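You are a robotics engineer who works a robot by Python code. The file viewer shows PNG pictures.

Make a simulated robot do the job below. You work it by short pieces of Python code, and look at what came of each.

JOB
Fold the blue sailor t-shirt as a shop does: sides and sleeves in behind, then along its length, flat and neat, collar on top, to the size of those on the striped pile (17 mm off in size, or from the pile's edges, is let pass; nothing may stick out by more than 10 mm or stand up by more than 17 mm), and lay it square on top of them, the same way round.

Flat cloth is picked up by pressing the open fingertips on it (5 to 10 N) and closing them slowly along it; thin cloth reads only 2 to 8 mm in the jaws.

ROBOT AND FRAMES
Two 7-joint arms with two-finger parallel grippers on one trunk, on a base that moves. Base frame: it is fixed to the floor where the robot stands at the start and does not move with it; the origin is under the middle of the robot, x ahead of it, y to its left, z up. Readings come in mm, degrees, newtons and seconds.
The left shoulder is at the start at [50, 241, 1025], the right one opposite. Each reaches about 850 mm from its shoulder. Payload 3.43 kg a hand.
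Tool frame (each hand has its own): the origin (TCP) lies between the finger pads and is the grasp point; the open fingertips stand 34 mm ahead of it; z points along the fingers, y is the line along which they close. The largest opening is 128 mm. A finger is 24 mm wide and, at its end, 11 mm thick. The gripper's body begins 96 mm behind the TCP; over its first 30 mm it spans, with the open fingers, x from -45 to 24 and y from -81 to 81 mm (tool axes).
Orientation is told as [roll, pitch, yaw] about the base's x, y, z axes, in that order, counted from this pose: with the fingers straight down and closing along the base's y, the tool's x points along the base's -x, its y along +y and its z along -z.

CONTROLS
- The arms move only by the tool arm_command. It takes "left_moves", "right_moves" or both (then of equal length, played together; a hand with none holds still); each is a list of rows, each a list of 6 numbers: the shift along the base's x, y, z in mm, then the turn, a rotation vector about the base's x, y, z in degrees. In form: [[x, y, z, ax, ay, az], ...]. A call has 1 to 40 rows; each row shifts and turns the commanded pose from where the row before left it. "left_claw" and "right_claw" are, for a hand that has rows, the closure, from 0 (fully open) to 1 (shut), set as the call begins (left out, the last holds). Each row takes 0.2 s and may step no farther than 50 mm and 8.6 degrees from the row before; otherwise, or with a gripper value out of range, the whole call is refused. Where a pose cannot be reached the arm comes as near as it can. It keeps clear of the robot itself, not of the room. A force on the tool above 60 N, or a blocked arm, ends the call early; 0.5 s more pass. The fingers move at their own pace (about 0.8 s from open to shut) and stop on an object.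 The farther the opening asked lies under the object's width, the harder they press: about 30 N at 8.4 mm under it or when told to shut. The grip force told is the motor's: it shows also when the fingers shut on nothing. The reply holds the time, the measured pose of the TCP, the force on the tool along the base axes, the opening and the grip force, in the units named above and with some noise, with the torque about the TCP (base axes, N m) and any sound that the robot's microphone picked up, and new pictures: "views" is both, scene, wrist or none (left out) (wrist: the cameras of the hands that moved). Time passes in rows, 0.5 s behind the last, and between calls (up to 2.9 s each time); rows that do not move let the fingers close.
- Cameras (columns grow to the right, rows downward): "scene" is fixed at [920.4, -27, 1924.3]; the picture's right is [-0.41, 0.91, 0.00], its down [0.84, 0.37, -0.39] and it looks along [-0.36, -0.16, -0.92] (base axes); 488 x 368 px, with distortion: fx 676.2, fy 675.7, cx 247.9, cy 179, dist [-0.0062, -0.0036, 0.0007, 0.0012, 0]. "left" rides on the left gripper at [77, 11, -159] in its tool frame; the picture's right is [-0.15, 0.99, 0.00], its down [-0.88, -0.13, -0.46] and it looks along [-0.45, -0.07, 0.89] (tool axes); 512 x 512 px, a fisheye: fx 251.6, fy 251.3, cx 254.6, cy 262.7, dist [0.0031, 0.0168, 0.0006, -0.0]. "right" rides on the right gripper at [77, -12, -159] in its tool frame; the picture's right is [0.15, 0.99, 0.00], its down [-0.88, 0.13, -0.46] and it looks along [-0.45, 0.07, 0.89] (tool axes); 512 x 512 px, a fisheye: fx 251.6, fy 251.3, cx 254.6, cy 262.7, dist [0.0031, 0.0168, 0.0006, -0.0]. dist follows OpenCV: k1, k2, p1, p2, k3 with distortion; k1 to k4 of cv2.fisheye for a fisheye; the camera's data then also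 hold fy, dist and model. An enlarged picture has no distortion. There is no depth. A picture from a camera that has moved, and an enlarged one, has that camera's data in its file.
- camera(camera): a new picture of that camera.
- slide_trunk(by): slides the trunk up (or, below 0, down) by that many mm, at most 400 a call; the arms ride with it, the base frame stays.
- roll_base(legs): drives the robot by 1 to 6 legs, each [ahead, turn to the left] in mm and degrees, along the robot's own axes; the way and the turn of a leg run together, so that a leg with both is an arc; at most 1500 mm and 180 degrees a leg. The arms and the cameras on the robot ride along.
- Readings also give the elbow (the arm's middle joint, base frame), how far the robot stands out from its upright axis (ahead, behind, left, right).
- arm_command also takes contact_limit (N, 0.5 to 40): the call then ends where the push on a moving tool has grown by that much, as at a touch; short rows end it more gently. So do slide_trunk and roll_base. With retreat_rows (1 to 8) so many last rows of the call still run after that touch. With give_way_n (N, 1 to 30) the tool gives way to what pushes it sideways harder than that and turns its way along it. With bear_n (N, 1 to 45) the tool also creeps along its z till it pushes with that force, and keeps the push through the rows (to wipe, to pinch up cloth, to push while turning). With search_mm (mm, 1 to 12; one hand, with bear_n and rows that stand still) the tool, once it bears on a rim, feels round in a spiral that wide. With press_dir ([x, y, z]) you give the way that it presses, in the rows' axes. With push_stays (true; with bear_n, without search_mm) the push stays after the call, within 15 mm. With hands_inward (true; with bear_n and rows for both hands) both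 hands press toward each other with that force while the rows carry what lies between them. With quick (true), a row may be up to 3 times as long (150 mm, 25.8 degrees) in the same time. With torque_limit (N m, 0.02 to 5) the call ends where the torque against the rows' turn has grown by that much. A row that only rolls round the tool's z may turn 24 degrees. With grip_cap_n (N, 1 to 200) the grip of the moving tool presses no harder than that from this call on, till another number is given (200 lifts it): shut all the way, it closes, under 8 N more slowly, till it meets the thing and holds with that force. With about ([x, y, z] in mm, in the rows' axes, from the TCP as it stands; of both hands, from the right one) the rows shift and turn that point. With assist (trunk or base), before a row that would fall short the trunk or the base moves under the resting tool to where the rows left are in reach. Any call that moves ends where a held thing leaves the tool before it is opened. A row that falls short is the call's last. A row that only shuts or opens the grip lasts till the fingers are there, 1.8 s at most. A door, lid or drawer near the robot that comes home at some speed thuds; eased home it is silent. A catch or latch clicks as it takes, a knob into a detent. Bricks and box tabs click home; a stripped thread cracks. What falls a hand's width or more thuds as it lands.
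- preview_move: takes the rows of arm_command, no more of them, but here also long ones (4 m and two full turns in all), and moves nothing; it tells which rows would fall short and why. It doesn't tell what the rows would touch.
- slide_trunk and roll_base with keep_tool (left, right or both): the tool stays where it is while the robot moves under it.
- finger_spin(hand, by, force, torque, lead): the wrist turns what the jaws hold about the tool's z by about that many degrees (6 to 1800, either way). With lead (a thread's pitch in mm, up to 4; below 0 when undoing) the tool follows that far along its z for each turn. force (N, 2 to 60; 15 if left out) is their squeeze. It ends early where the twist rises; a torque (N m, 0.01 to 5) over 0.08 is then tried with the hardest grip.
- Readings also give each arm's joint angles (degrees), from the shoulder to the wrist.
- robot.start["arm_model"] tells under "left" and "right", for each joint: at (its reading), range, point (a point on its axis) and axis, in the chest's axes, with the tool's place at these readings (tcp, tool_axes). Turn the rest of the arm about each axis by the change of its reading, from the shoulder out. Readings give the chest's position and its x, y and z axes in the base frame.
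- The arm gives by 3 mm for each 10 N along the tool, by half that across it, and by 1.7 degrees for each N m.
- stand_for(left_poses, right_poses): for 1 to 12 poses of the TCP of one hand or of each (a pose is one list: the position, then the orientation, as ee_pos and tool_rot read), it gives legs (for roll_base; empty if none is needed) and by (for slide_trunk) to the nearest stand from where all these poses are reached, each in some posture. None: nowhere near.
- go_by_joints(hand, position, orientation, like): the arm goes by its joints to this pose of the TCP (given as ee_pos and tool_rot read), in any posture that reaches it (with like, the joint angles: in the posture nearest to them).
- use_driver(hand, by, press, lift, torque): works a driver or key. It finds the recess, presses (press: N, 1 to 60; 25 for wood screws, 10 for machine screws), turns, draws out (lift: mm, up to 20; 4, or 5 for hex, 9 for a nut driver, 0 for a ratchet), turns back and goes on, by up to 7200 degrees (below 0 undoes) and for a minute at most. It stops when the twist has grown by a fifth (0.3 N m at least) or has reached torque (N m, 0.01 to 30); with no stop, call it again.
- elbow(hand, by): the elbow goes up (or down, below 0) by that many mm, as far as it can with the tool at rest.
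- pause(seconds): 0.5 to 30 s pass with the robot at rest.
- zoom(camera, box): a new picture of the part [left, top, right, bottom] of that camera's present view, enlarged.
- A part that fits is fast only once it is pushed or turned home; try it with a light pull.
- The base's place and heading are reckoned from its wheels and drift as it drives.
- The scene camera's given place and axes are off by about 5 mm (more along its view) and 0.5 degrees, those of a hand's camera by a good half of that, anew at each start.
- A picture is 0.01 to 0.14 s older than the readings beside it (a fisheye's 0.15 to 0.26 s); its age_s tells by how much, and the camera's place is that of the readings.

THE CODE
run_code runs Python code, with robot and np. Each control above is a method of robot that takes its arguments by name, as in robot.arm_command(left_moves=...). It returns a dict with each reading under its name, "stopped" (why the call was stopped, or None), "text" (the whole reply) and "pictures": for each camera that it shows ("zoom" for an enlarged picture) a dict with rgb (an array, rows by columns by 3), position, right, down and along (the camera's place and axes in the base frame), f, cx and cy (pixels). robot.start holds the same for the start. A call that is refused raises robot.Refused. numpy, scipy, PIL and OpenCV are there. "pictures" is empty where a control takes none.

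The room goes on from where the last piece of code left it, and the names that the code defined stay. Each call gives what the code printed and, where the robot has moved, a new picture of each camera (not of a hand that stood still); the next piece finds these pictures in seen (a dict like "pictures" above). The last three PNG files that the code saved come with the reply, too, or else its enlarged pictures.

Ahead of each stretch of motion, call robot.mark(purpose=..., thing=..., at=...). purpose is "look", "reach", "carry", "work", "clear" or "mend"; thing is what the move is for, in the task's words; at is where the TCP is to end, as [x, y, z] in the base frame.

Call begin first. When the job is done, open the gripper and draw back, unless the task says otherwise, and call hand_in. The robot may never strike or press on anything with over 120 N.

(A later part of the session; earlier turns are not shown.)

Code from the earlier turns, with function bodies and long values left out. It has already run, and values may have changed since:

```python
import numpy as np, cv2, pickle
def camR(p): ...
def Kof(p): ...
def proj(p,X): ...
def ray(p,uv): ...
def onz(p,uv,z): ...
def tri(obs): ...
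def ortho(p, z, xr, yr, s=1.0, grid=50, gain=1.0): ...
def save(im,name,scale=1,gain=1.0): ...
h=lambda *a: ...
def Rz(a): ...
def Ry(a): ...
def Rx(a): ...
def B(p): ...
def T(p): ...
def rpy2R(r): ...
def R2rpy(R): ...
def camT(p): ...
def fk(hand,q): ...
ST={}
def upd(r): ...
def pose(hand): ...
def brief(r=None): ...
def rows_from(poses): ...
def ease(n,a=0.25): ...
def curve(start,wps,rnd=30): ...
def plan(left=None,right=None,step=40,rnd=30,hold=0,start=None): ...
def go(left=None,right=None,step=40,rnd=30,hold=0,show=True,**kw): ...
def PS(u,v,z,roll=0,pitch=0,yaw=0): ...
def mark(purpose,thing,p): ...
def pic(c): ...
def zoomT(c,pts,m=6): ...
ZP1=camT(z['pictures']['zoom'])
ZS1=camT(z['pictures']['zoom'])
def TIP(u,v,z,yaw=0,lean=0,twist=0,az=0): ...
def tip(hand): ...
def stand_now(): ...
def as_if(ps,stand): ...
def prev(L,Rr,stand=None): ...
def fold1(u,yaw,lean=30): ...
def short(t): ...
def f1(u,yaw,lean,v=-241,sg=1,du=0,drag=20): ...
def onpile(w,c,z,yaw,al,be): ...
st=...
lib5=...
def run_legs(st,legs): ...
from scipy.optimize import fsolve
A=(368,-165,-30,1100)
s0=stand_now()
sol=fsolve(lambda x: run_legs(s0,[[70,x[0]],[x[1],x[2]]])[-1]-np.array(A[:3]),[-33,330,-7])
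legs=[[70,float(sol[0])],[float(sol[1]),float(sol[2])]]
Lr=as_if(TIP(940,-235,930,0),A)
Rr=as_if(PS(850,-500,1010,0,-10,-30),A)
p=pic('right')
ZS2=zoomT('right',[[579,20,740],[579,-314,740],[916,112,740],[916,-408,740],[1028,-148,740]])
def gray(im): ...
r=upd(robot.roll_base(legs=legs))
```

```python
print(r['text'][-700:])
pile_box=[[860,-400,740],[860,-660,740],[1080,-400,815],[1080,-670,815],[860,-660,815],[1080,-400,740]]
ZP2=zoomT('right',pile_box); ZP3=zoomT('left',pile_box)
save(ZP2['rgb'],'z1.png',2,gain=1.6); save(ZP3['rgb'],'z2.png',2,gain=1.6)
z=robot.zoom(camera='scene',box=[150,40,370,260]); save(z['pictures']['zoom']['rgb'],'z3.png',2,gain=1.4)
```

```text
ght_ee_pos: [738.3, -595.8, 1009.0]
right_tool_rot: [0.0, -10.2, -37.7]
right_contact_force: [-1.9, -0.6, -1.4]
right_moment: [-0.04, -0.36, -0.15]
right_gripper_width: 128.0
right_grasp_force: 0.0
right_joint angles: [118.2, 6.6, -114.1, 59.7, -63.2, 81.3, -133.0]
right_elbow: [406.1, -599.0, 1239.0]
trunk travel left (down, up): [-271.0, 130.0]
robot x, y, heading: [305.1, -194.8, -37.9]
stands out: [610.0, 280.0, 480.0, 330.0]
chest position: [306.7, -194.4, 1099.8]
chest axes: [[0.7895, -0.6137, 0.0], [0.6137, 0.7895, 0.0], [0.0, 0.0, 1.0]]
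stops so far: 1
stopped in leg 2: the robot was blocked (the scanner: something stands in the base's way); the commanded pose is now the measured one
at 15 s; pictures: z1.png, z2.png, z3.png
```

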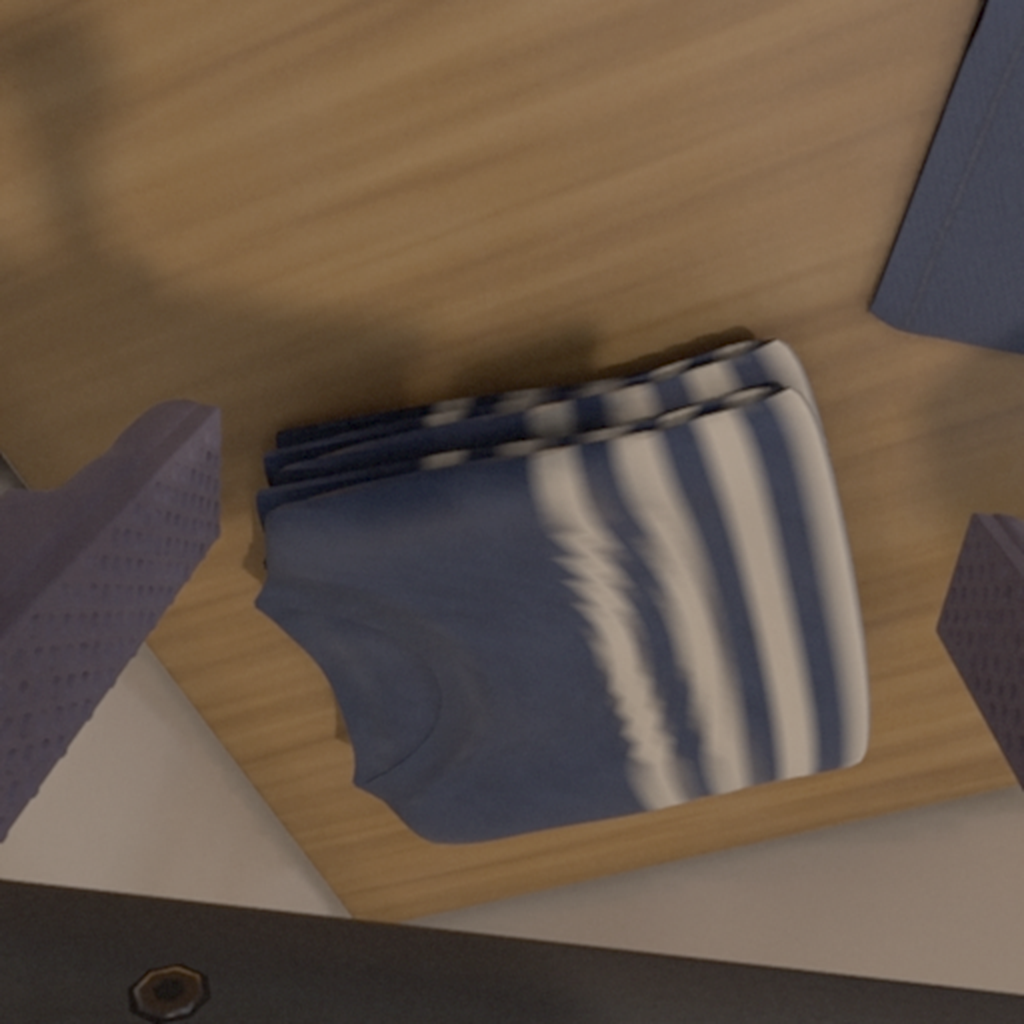

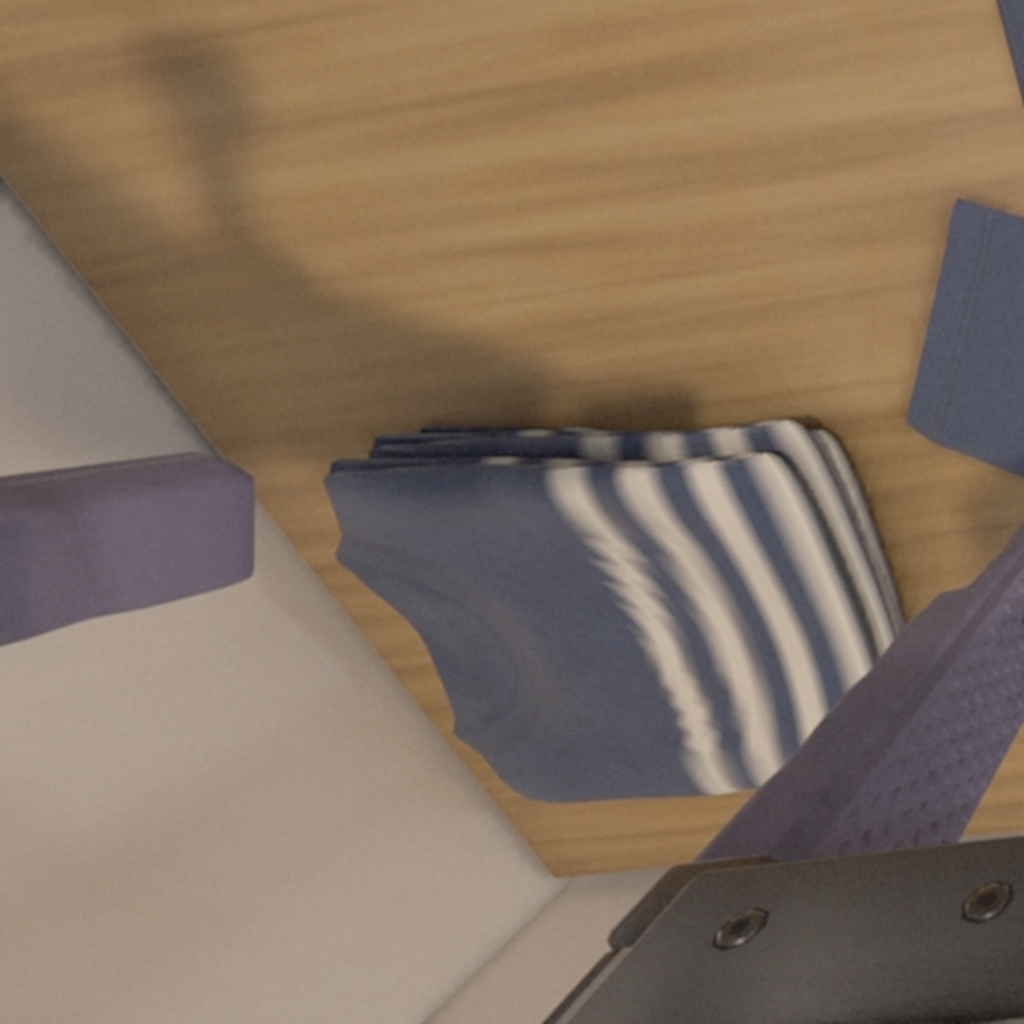

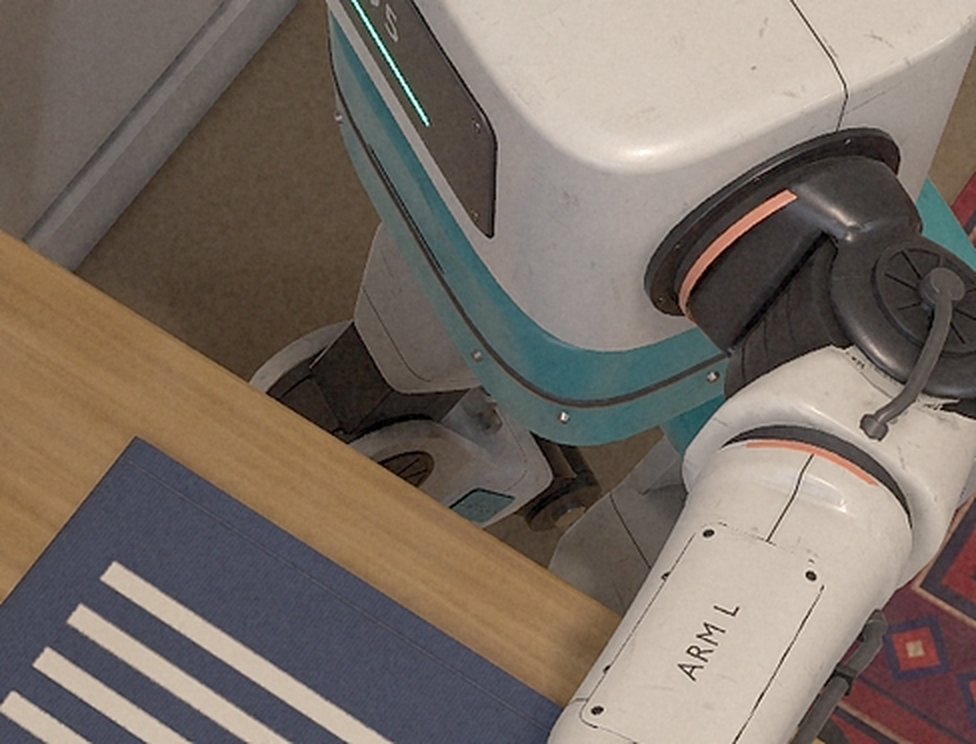

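```python
pts={'collar near':((256,603),(337,554),(175,478)),'collar far':((356,782),(455,734),(325,697)),'hem3':((258,493),(332,462),(168,355)),'hem2':((265,455),(376,438),(187,295)),'hem1':((277,433),(423,430),(217,252)),
'stripe1 near':((530,455),(548,468),(518,437)),'stripe1 far':((650,809),(708,793),(680,820)),'sleeve tip':((870,311),(909,421),(987,365)),'table corner':((365,922),(556,877),(380,826))}
for n,(a,b,c) in pts.items():
    X,e=tri([(ZP2,np.array(a)/2),(ZP3,np.array(b)/2)]); print(n,X.round(1),e, 'old view at that z',onz(ZP1,np.array(c)/2,X[2]).round(1))
ZS3=zoomT('left',[[600,20,745],[600,-314,745],[916,112,745],[916,-408,745],[1028,-148,745]])
save(ortho(ZS3,745,(540,1100),(-450,150),1.7,50,gain=1.5),'o1.png')
save(ortho(ZP2,800,(830,1120),(-700,-370),3,20,gain=1.6),'o2.png')
save(ortho(ZP3,800,(830,1120),(-700,-370),3,20,gain=1.6),'o3.png')
```

```text
collar near [ 939.1 -641.2  792.4] [1.6, 1.6] old view at that z [ 926.6 -653.1  792.4]
collar far [1037.8 -647.7  792.9] [2.5, 2.5] old view at that z [1023.  -661.3  792.9]
hem3 [ 898.9 -618.8  788.6] [2.4, 2.4] old view at that z [ 885.4 -629.4  788.6]
hem2 [ 894.9 -619.7  767.3] [2.5, 2.5] old view at that z [ 881.7 -630.5  767.3]
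hem1 [ 897.4 -621.8  745.6] [3.0, 3.0] old view at that z [ 883.1 -631.6  745.6]
stripe1 near [ 909.6 -517.1  800.2] [2.0, 2.0] old view at that z [ 898.9 -528.8  800.2]
stripe1 far [1082.1 -530.   802.3] [2.0, 2.0] old view at that z [1070.8 -546.7  802.3]
sleeve tip [ 921.9 -395.1  742.6] [1.3, 1.3] old view at that z [ 913.5 -406.8  742.6]
table corner [1184.3 -725.8  739.7] [4.7, 4.7] old view at that z [1170.5 -742.1  739.7]
at 15 s; pictures: o1.png, o2.png, o3.png
```

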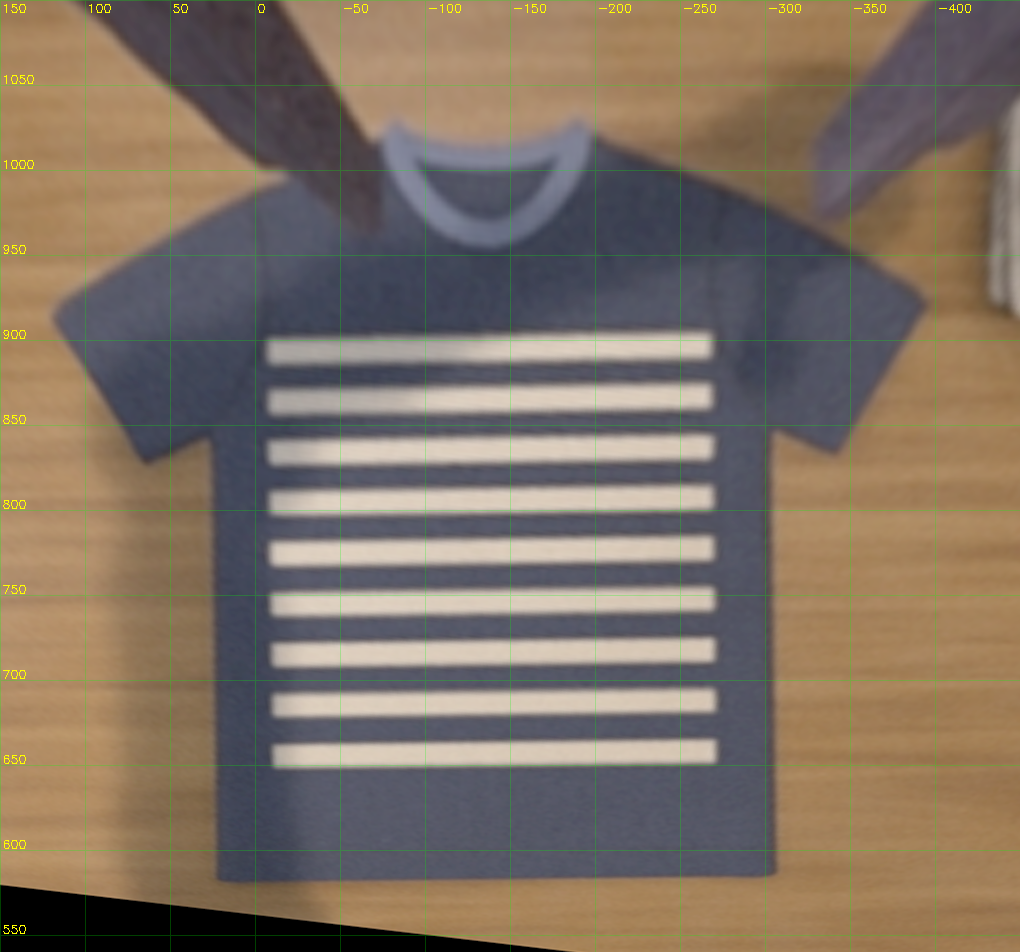

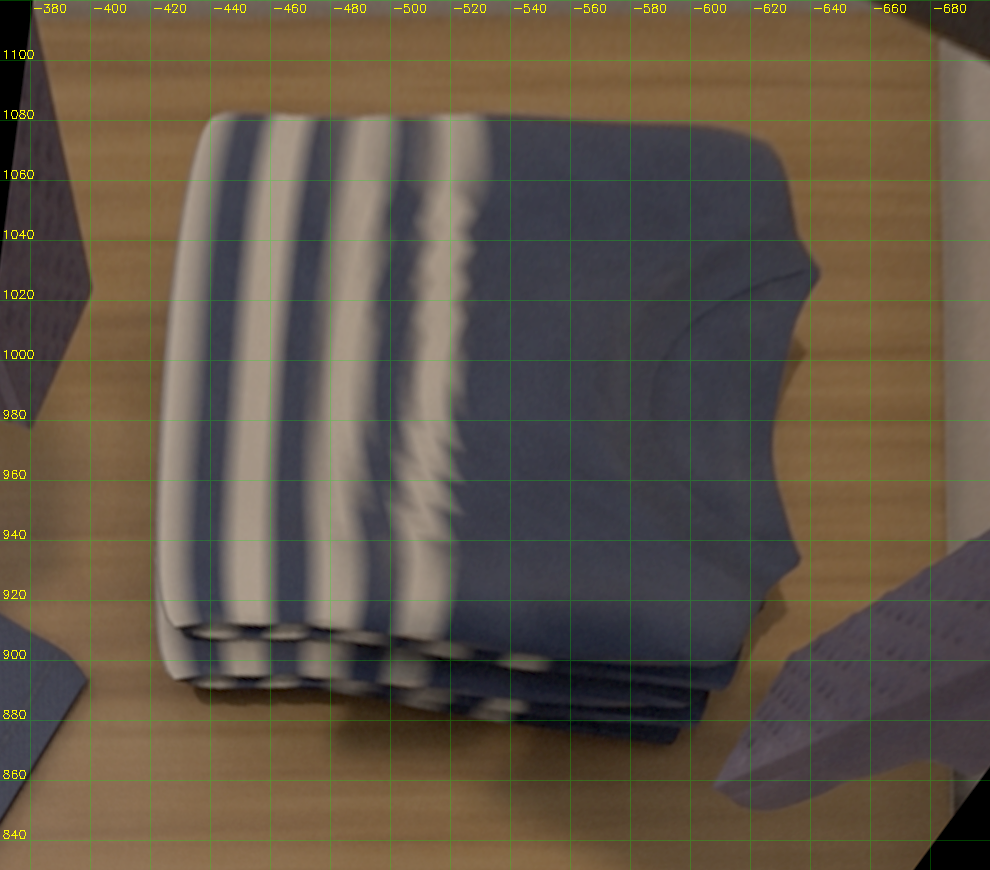

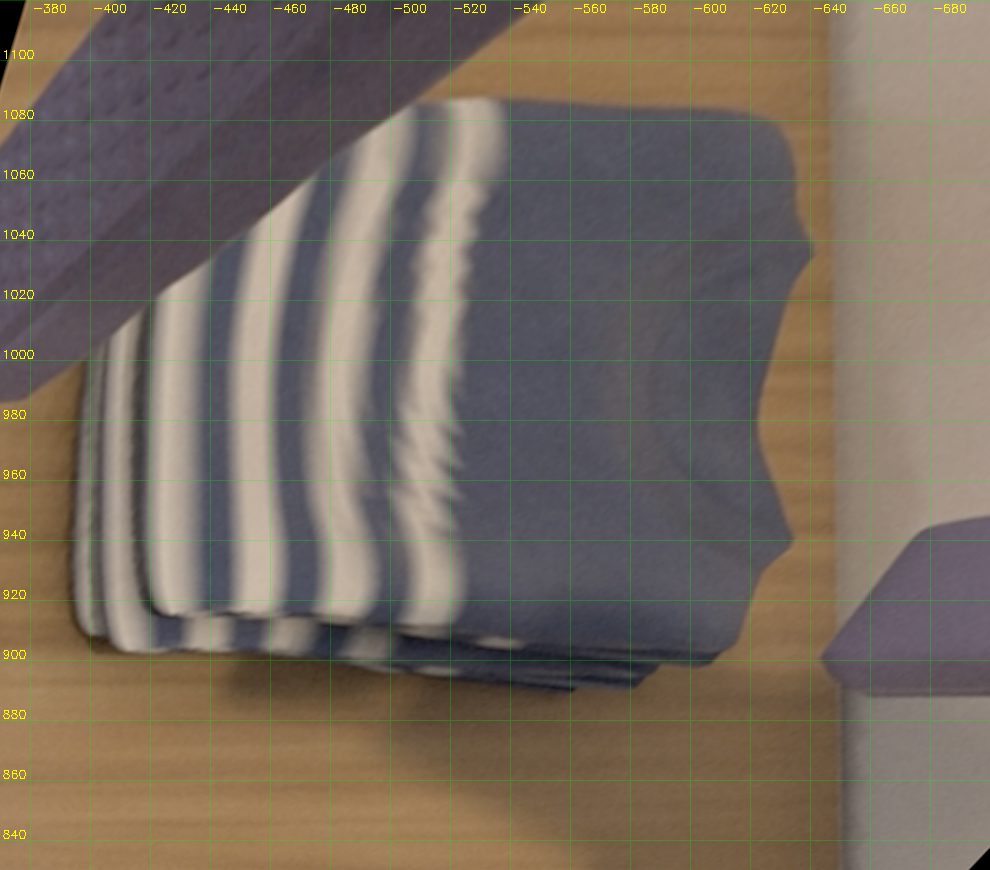

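```python
ZT=743
far=(972,-230); near=(613,-234)
def fold_path(p,yaw,sg,prof):
    # sg=+1: right side (outward = -v). prof rows: outward x, height, lean, twist, du
    return [TIP(p[0]+du,p[1]-sg*x,ZT+h,yaw,sg*le,tw) for x,h,le,tw,du in prof]
for le,tw,du in ((25,-8,0),(25,-12,0),(20,-8,0),(25,-8,-20),(30,-15,0)):
    prof=lambda tw:[(0,20,0,0,0),(0,0,0,0,0),(-40,70,le*.3,0,0),(-160,165,le,0,0),(-50,60,le,tw*.7,du*.7),(25,10,le,tw,du),(60,20,le,tw*1.5,du),(60,90,le*.5,tw,du)]
    L=fold_path(far,0,1,prof(tw)); Rr=fold_path(near,-180,1,prof(0))
    L=[TIP(940,-210,850,0)]+L; Rr=[TIP(700,-340,880,-105)]+Rr
    print(le,tw,du,short(prev(L,Rr)))
```

```text
25 -8 0 l[7, 8] the arm is stretched 9.0mm 0.0d
25 -12 0 every row is in reach
20 -8 0 every row is in reach
25 -8 -20 l[8] the arm is stretched 6.0mm 1.0d
30 -15 0 every row is in reach
at 15 s; pictures: scene
```

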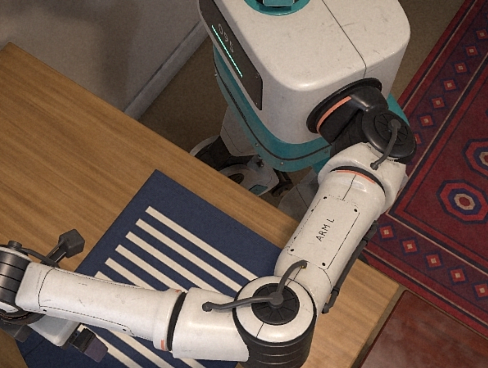

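```python
L=[TIP(965,-225,850,0),TIP(*far,ZT+14,0)]; Rr=[TIP(700,-330,900,-110),TIP(618,-240,810,-178),TIP(*near,ZT+14,-180)]
pl=plan(L,Rr,step=45); print(len(pl['left_moves']),robot.preview_move(**pl)['text'])
mark('reach','blue sailor t-shirt, right fold line',L[-1][0])
r=go(L,Rr,step=45,hold=2,left_claw=1-44/128,right_claw=1-44/128)
print(tip('left'),tip('right'))
```

```text
26 every row is in reach
l uvz [ 972.1 -229.8  790.6] rpy [ 0.1  0.1 -0.1] F [-0.9  0.6  0.8] w 44.5 gf 0.2 elb [ 799.    2. 1105.] q [  92.   22. -113.   54.  -75.   74. -123.]
r uvz [ 612.6 -234.2  791.5] rpy [ 1.000e-01  1.000e-01 -1.798e+02] F [-0.4 -1.1 -1.4] w 44.2 gf 0.0 elb [ 546. -495. 1160.] q [ 103.   -1. -114.  110.  -86.   64.   80.]
base [ 334.  -139.4] -28.0 chest z 1099.7 out [660.0, 280.0, 410.0, 300.0] t 21.7
[ 972.02373589 -229.73296823  756.60010357] [ 612.64129804 -234.22539797  757.50010357]
at 22 s; pictures: scene, right, left
```

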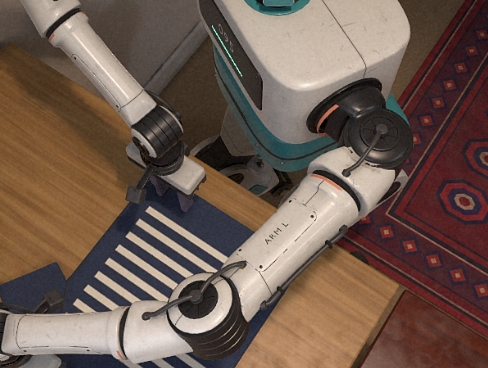

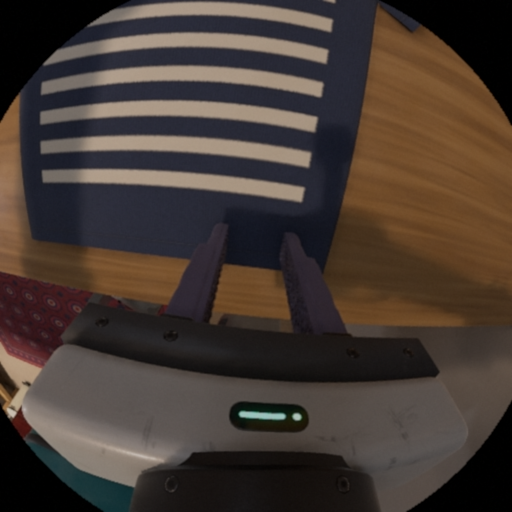

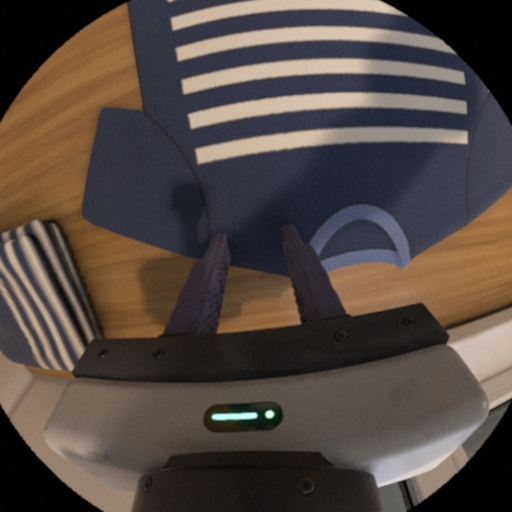

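```python
def both_ortho(name,z=None,xr=(540,1100),yr=(-450,150),s=1.7):
    z=ZT if z is None else z
    a=ortho(pic('left'),z,xr,yr,s,50,gain=1.6); b=ortho(pic('right'),z,xr,yr,s,50,gain=1.6)
    save(a,name+'L.png'); save(b,name+'R.png')
both_ortho('o')
mark('reach','blue sailor t-shirt, right fold line',TIP(*far,ZT,0)[0])
Z6=[[0.]*6]
r=upd(robot.arm_command(left_moves=Z6*8,right_moves=Z6*8,bear_n=7)); brief(r); print(tip('left'),tip('right')); print(r['text'][-400:])
```

```text
l uvz [ 972.  -229.6  776.3] rpy [ 0.   0.  -0.1] F [-2.   1.4  7. ] w 44.5 gf 0.0 elb [ 799.    0. 1096.] q [  91.   22. -113.   53.  -75.   73. -123.]
r uvz [ 612.8 -234.2  776.4] rpy [ 1.000e-01  2.000e-01 -1.798e+02] F [ 0.4 -3.9  9.2] w 44.0 gf 0.1 elb [ 550. -493. 1151.] q [ 101.   -2. -115.  110.  -88.   62.   80.]
base [ 334.  -139.5] -28.0 chest z 1099.8 out [660.0, 280.0, 410.0, 300.0] t 23.6
[ 971.95007655 -229.61258392  742.3       ] [ 612.91485334 -234.28931595  742.40025892]
t joints allow a turn about the tool's z of: [50.0, -300.0]
right joints allow a turn about the tool's z of: [90.0, -250.0]
trunk travel left (down, up): [-271.0, 130.0]
robot x, y, heading: [305.0, -194.8, -37.9]
stands out: [660.0, 280.0, 410.0, 300.0]
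chest position: [305.6, -194.1, 1099.8]
chest axes: [[0.7895, -0.6137, 0.0012], [0.6137, 0.7895, 0.0004], [-0.0012, 0.0004, 1.0]]
stops so far: 1
at 24 s; pictures: scene, right, left, oL.png, oR.png
```

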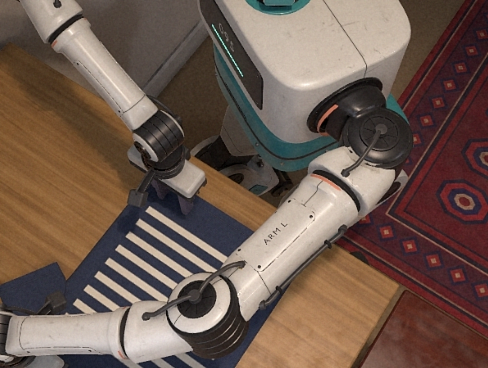

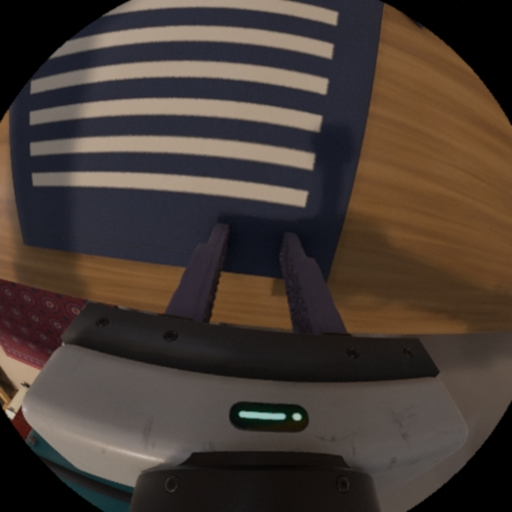

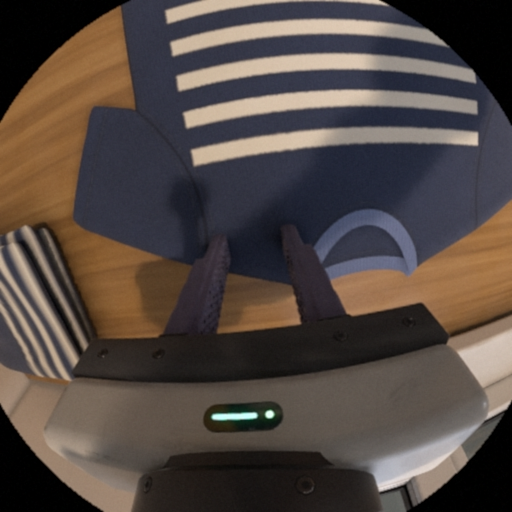

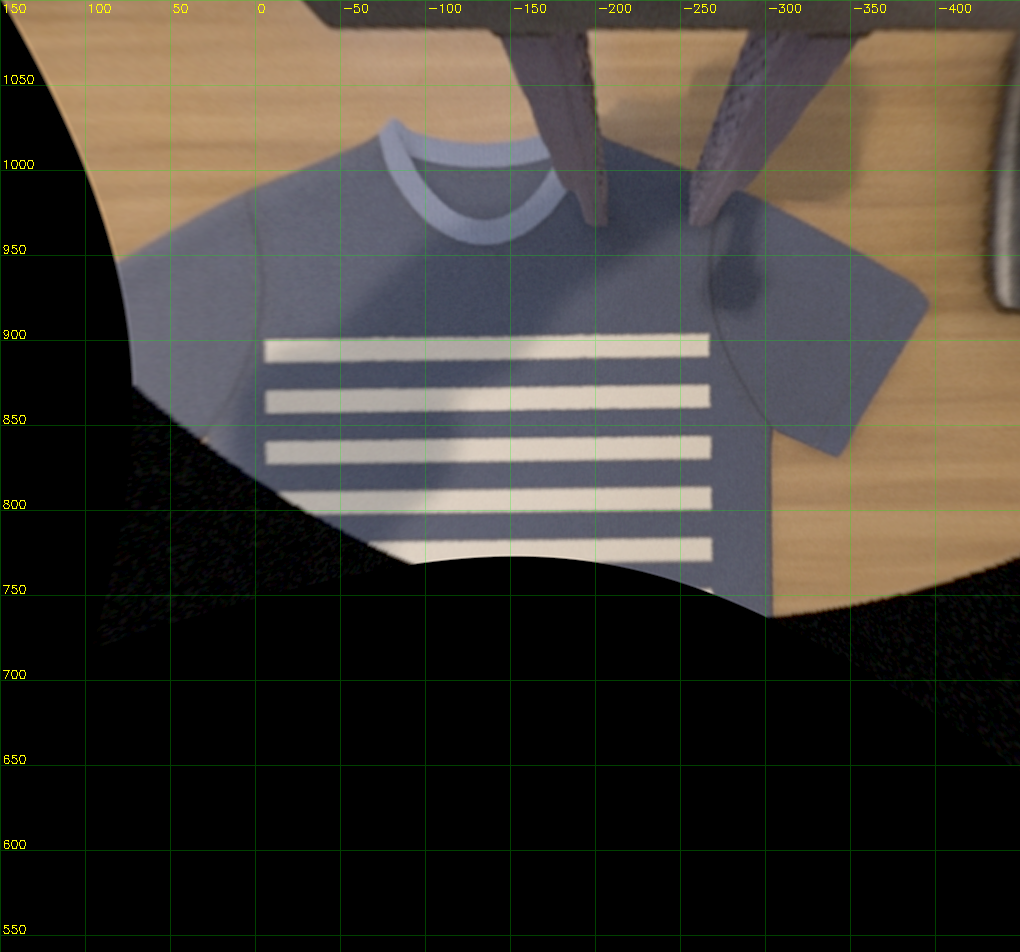

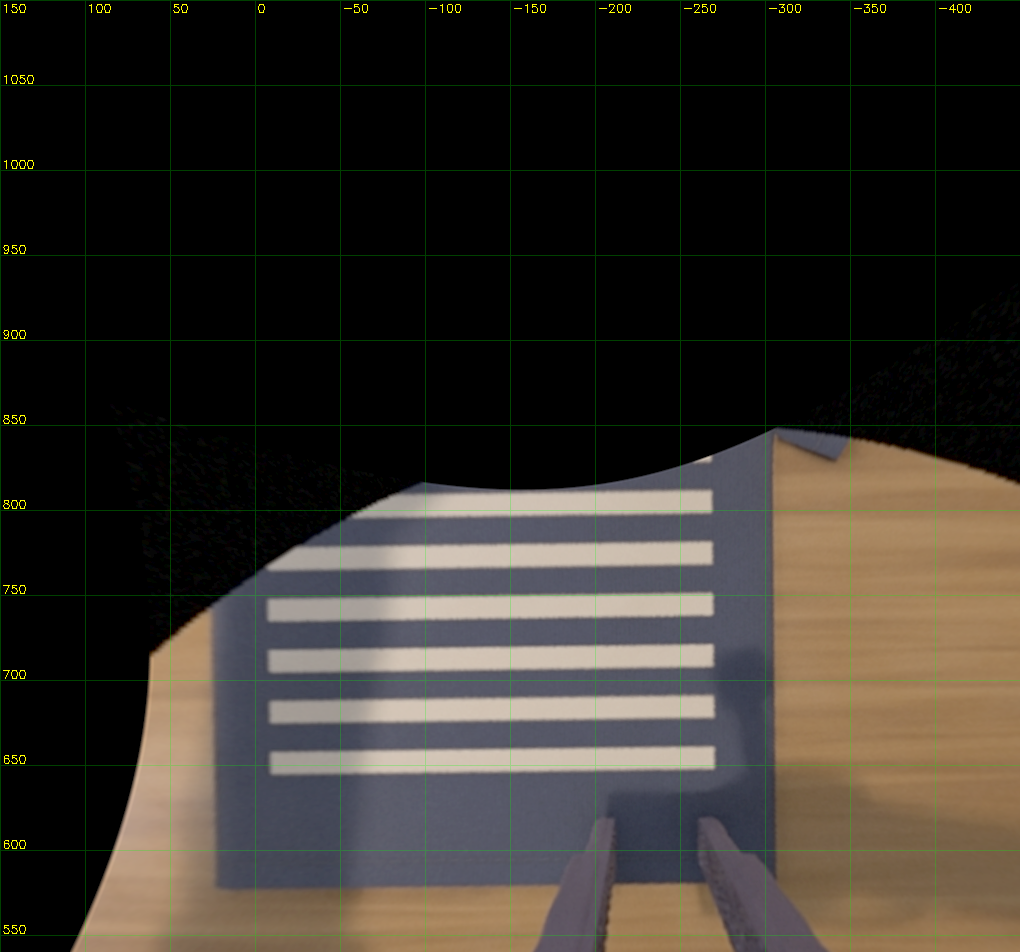

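```python
ZT=742.3
mark('work','blue sailor t-shirt, pinch the right fold line',TIP(*far,ZT,0)[0])
r=upd(robot.arm_command(left_moves=Z6*8,right_moves=Z6*8,bear_n=7,left_claw=1,right_claw=1,grip_cap_n=7)); brief(r); print(tip('left'),tip('right'))
def fz(h,name,box=(190,170,330,310),g=1.8):
    z=robot.zoom(camera=h,box=list(box)); save(z['pictures']['zoom']['rgb'],name,1.5,gain=g); return camT(z['pictures']['zoom'])
fz('left','zl.png'); fz('right','zr.png')
```

```text
l uvz [ 971.6 -230.7  776.4] rpy [-0.1 -0.2 -0.2] F [-1.  1.  6.] w 4.5 gf 6.6 elb [8.000e+02 1.000e+00 1.096e+03] q [  91.   22. -113.   54.  -76.   72. -123.]
r uvz [ 612.9 -233.9  776.5] rpy [ -0.2   0.5 179.8] F [-0.3 -0.5  8.2] w 5.8 gf 4.4 elb [ 549. -494. 1151.] q [ 101.   -2. -115.  110.  -88.   62.   81.]
base [ 334.  -139.4] -28.0 chest z 1099.7 out [660.0, 280.0, 410.0, 300.0] t 28.7
[ 971.74792509 -230.74341288  742.40025892] [ 613.23852096 -233.78282506  742.50150175]
at 29 s; pictures: scene, right, left, zl.png, zr.png
```

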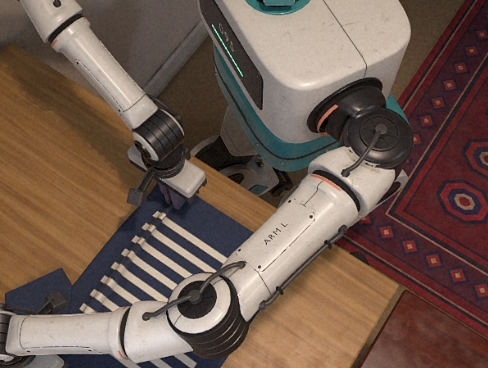

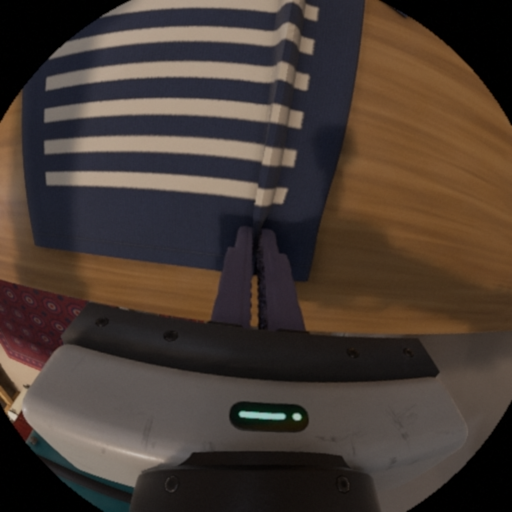

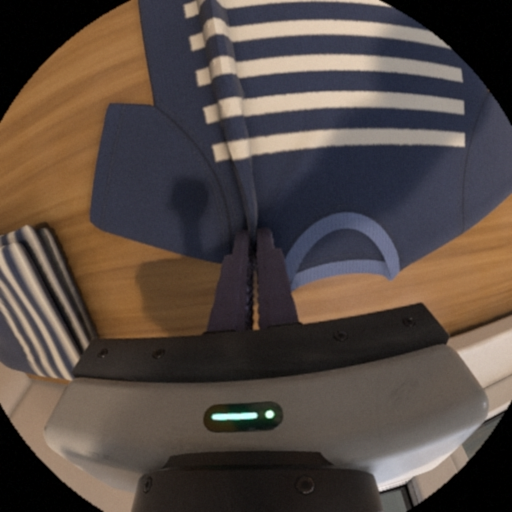

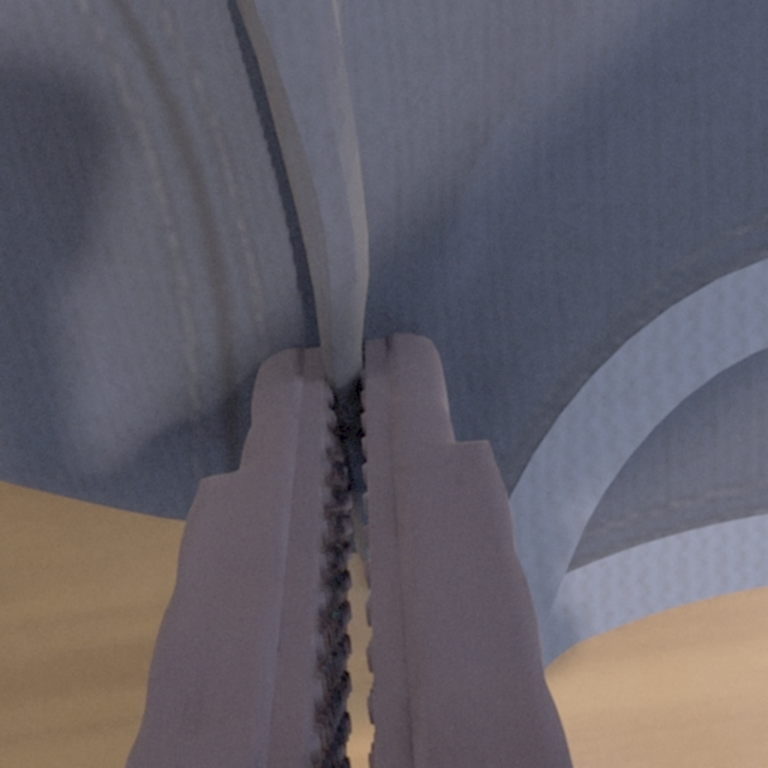

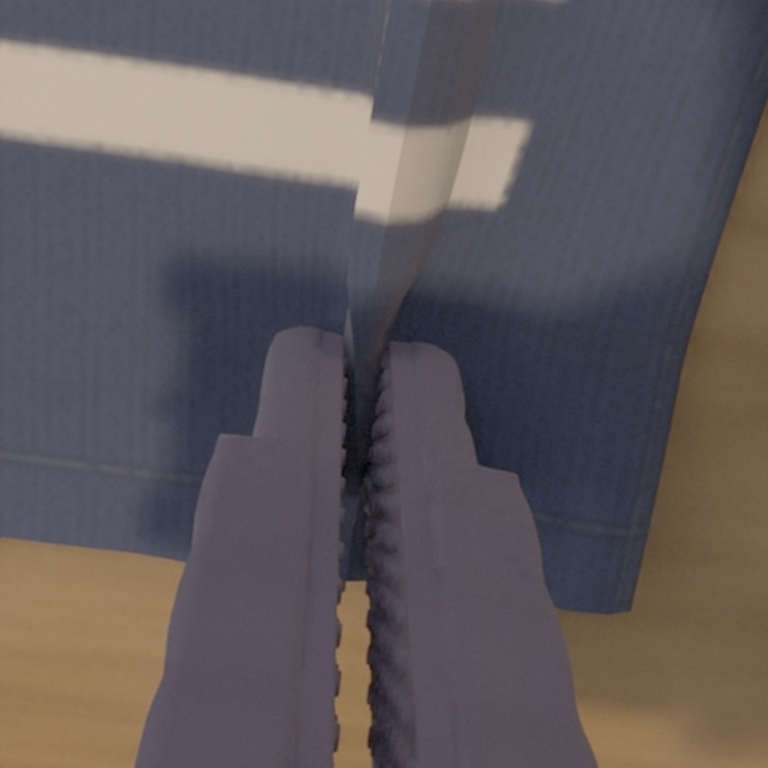

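```python
def combo(z=None,xr=(540,1100),yr=(-450,150),s=1.7,split=800,grid=50):
    z=ZT+1 if z is None else z
    pl_,pr_=pic('left'),pic('right')
    a=ortho(pl_,z,xr,yr,s,grid,gain=1.6); b=ortho(pr_,z,xr,yr,s,grid,gain=1.6)
    if pl_['position'][0]<pr_['position'][0]: a,b=b,a
    k=int((xr[1]-split)*s); a[k:]=b[k:]; return a
save(combo(),'o1.png')
r=upd(robot.arm_command(left_moves=Z6*2,right_moves=Z6*2,left_claw=1,right_claw=1,grip_cap_n=25)); brief(r)
prof=[(-12,30,2,0,0),(-50,85,8,0,0),(-105,135,17,0,0),(-160,165,25,0,0)]
L=fold_path((973,-230),0,1,prof); Rr=fold_path((612,-234),-180,1,prof)
print(robot.preview_move(**plan(L,Rr,step=22))['text'])
mark('work','blue sailor t-shirt, fold the right side in behind',L[-1][0])
r=go(L,Rr,step=22,hold=2)
print(tip('left'),tip('right'))
```

```text
l uvz [ 971.7 -230.6  776.4] rpy [-0.3 -0.3 -0.2] F [-2.2  0.5  6.1] w 3.8 gf 30.3 elb [ 799.    2. 1097.] q [  91.   22. -113.   54.  -76.   72. -123.]
r uvz [ 613.  -233.6  776.5] rpy [  0.    0.3 179.7] F [ 0.5 -0.2  6.7] w 4.0 gf 26.0 elb [ 549. -493. 1151.] q [ 101.   -2. -115.  110.  -88.   62.   81.]
base [ 334.  -139.5] -28.0 chest z 1099.7 out [660.0, 280.0, 410.0, 300.0] t 29.4
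every row is in reach
l uvz [972.7 -83.9 934.6] rpy [25.4  0.1  0.3] F [-3.7 -0.7 -0.1] w 3.8 gf 29.5 elb [ 791.   51. 1188.] q [ 111.   30. -121.   64.  -79.  102. -124.]
r uvz [612.  -89.4 934.4] rpy [-2.530e+01 -1.000e-01 -1.795e+02] F [-3.  -1.8 -2.7] w 3.8 gf 25.9 elb [ 549. -483. 1173.] q [104.  -3. -91. 107. -73.  60.  79.]
base [ 334.  -139.4] -28.0 chest z 1099.9 out [640.0, 280.0, 450.0, 300.0] t 32.6
[972.58129973 -69.32882181 903.88664682] [611.80517891 -74.88414041 903.66124013]
at 33 s; pictures: scene, right, left, o1.png
```

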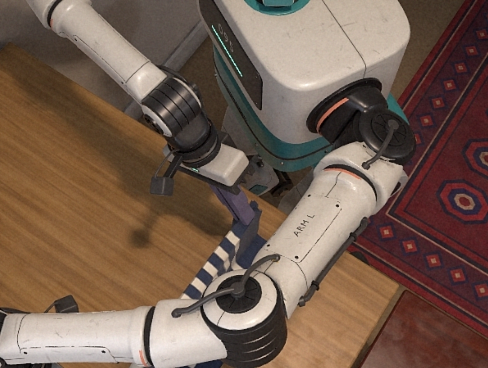

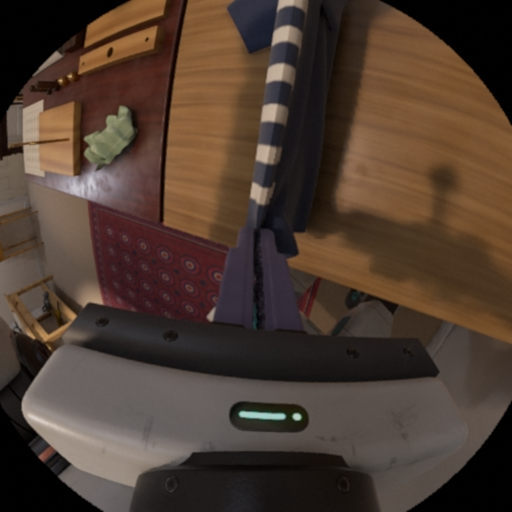

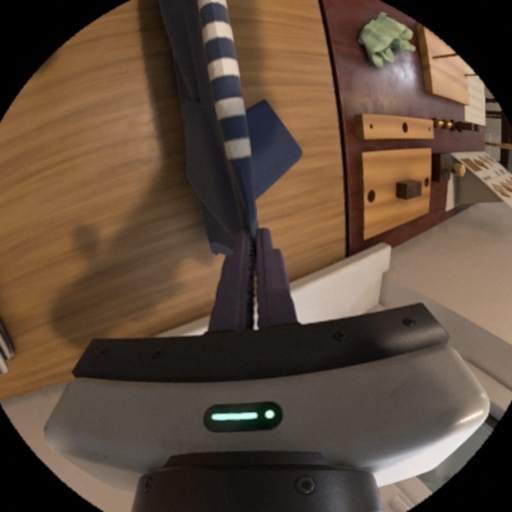

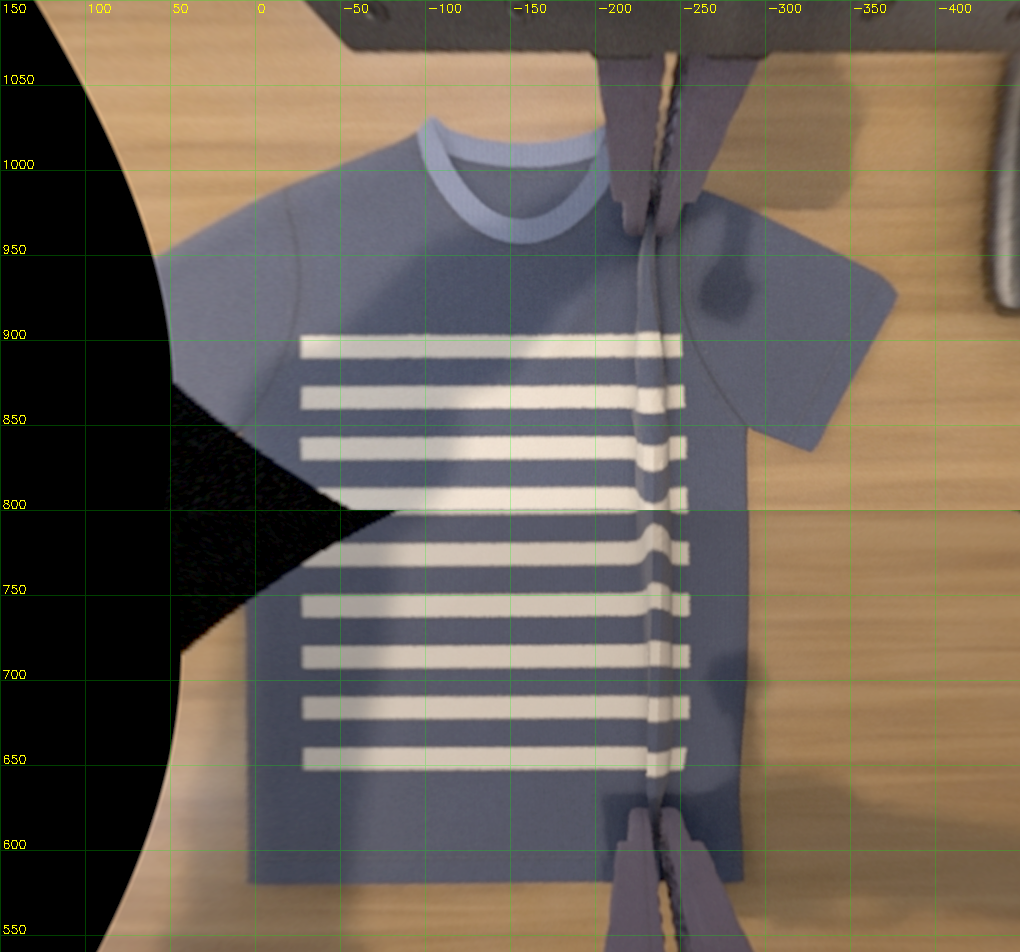

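```python
zl=fz('left','zl.png',(140,40,320,280),2.0); zr=fz('right','zr.png',(220,0,380,280),2.0)
z=robot.zoom(camera='scene',box=[160,170,310,320]); save(z['pictures']['zoom']['rgb'],'z3.png',2,gain=1.6)
```

```text
at 33 s; pictures: zl.png, zr.png, z3.png
```

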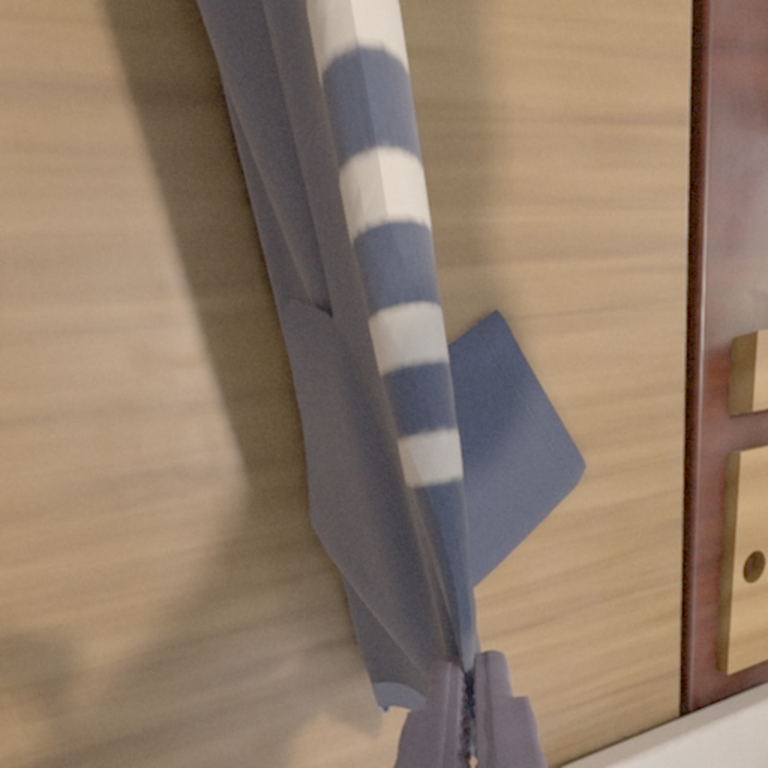

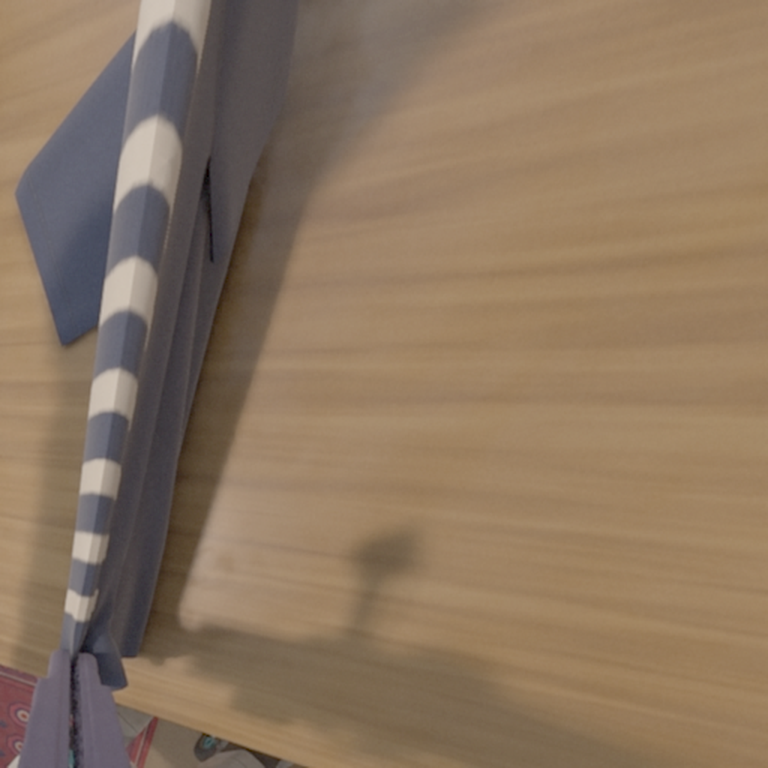

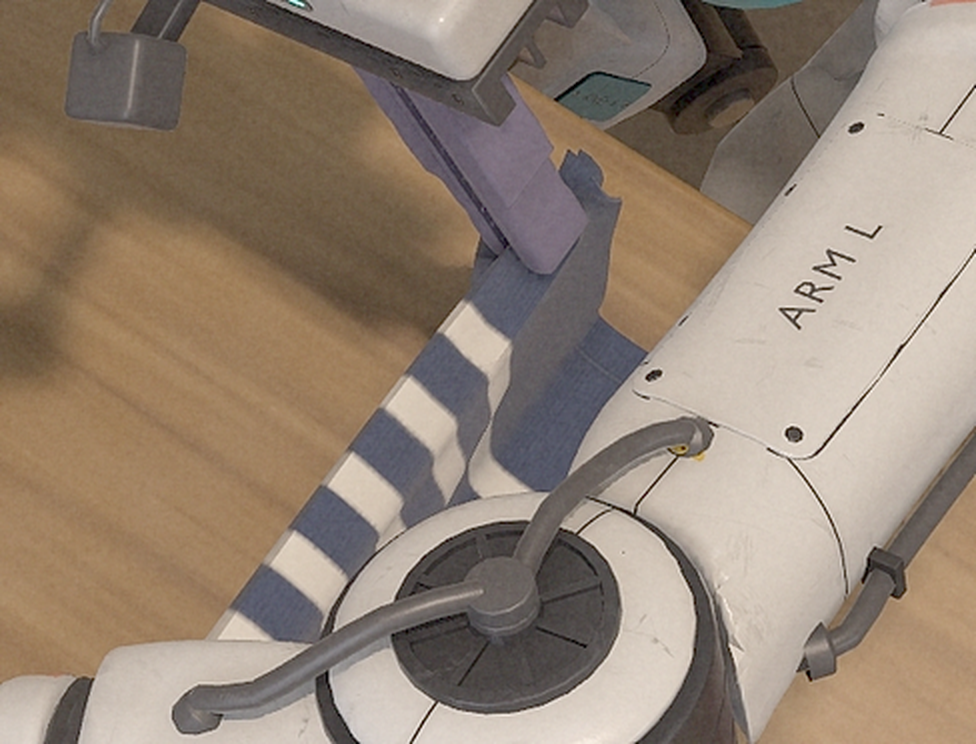

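```python
print('tip',tri([(zl,np.array([312,523])/1.5),(zr,np.array([280,115])/1.5)]))
print('cuff low',tri([(zl,np.array([287,297])/1.5),(zr,np.array([212,262])/1.5)]))
print('armpit',tri([(zl,np.array([330,315])/1.5),(zr,np.array([210,157])/1.5)]))
print('other tip',tri([(zl,np.array([585,467])/1.5),(zr,np.array([17,193])/1.5)]))
print('other cuff',tri([(zl,np.array([498,311])/1.5),(zr,np.array([64,345])/1.5)]))
print(onz(zl,np.array([312,523])/1.5,745),onz(zl,np.array([312,523])/1.5,760))
```

```text
tip (array([921.64738969, -87.67712761, 749.30353239]), [0.5, 0.5])
cuff low (array([833.68564913, -83.33713649, 808.4074197 ]), [0.7, 0.7])
armpit (array([847.89896812, -78.46659977, 844.3784351 ]), [0.5, 0.5])
other tip (array([920.10336749, 103.63956769, 737.86153186]), [1.0, 1.0])
other cuff (array([829.83479936,  47.10021445, 738.27893758]), [1.8, 1.8])
[921.96427104 -86.47079542 745.        ] [920.84665739 -88.93586908 760.        ]
at 33 s; pictures: none, as the robot has not moved
```

```python
prof=lambda tw:[(-132,164,25,0,0),(-45,68,25,tw*.6,0),(36,11,23,tw,0)]
for tw in (-12,-14,-16,-18):
    L=fold_path((973,-230),0,1,prof(tw)); Rr=fold_path((612,-234),-180,1,prof(0))
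    t=robot.preview_move(**plan(L,Rr,step=20))['text']; print(tw,short(t))
    if 'every' in t: break
mark('work','blue sailor t-shirt, fold the right side in behind',L[-1][0])
r=go(L,Rr,step=20,hold=2)
print(tip('left'),tip('right'))
save(combo(),'o1.png'); zl=fz('left','zl.png',(140,40,400,300),2.0); zr=fz('right','zr.png',(120,40,380,300),2.0)
```

```text
-12 every row is in reach
l uvz [ 966.1 -279.1  783.5] rpy [ 23.1 -11.1  -4.6] F [-3.4  0.  -0.6] w 3.8 gf 29.9 elb [ 738. -137. 1067.] q [  86.   -6. -120.   24.  -87.   87. -123.]
r uvz [ 611.8 -283.2  784.4] rpy [-2.280e+01  1.000e-01  1.799e+02] F [-0.8 -0.1 -1.6] w 4.0 gf 25.2 elb [ 461. -618. 1095.] q [  90.   27. -110.  116.  -85.   53.   56.]
base [ 334.  -139.4] -28.0 chest z 1099.1 out [670.0, 280.0, 300.0, 430.0] t 36.8
[ 973.13536634 -266.24726218  752.81112102] [ 611.88342699 -270.05486716  753.05670058]
at 37 s; pictures: scene, right, left, o1.png, zl.png, zr.png
```

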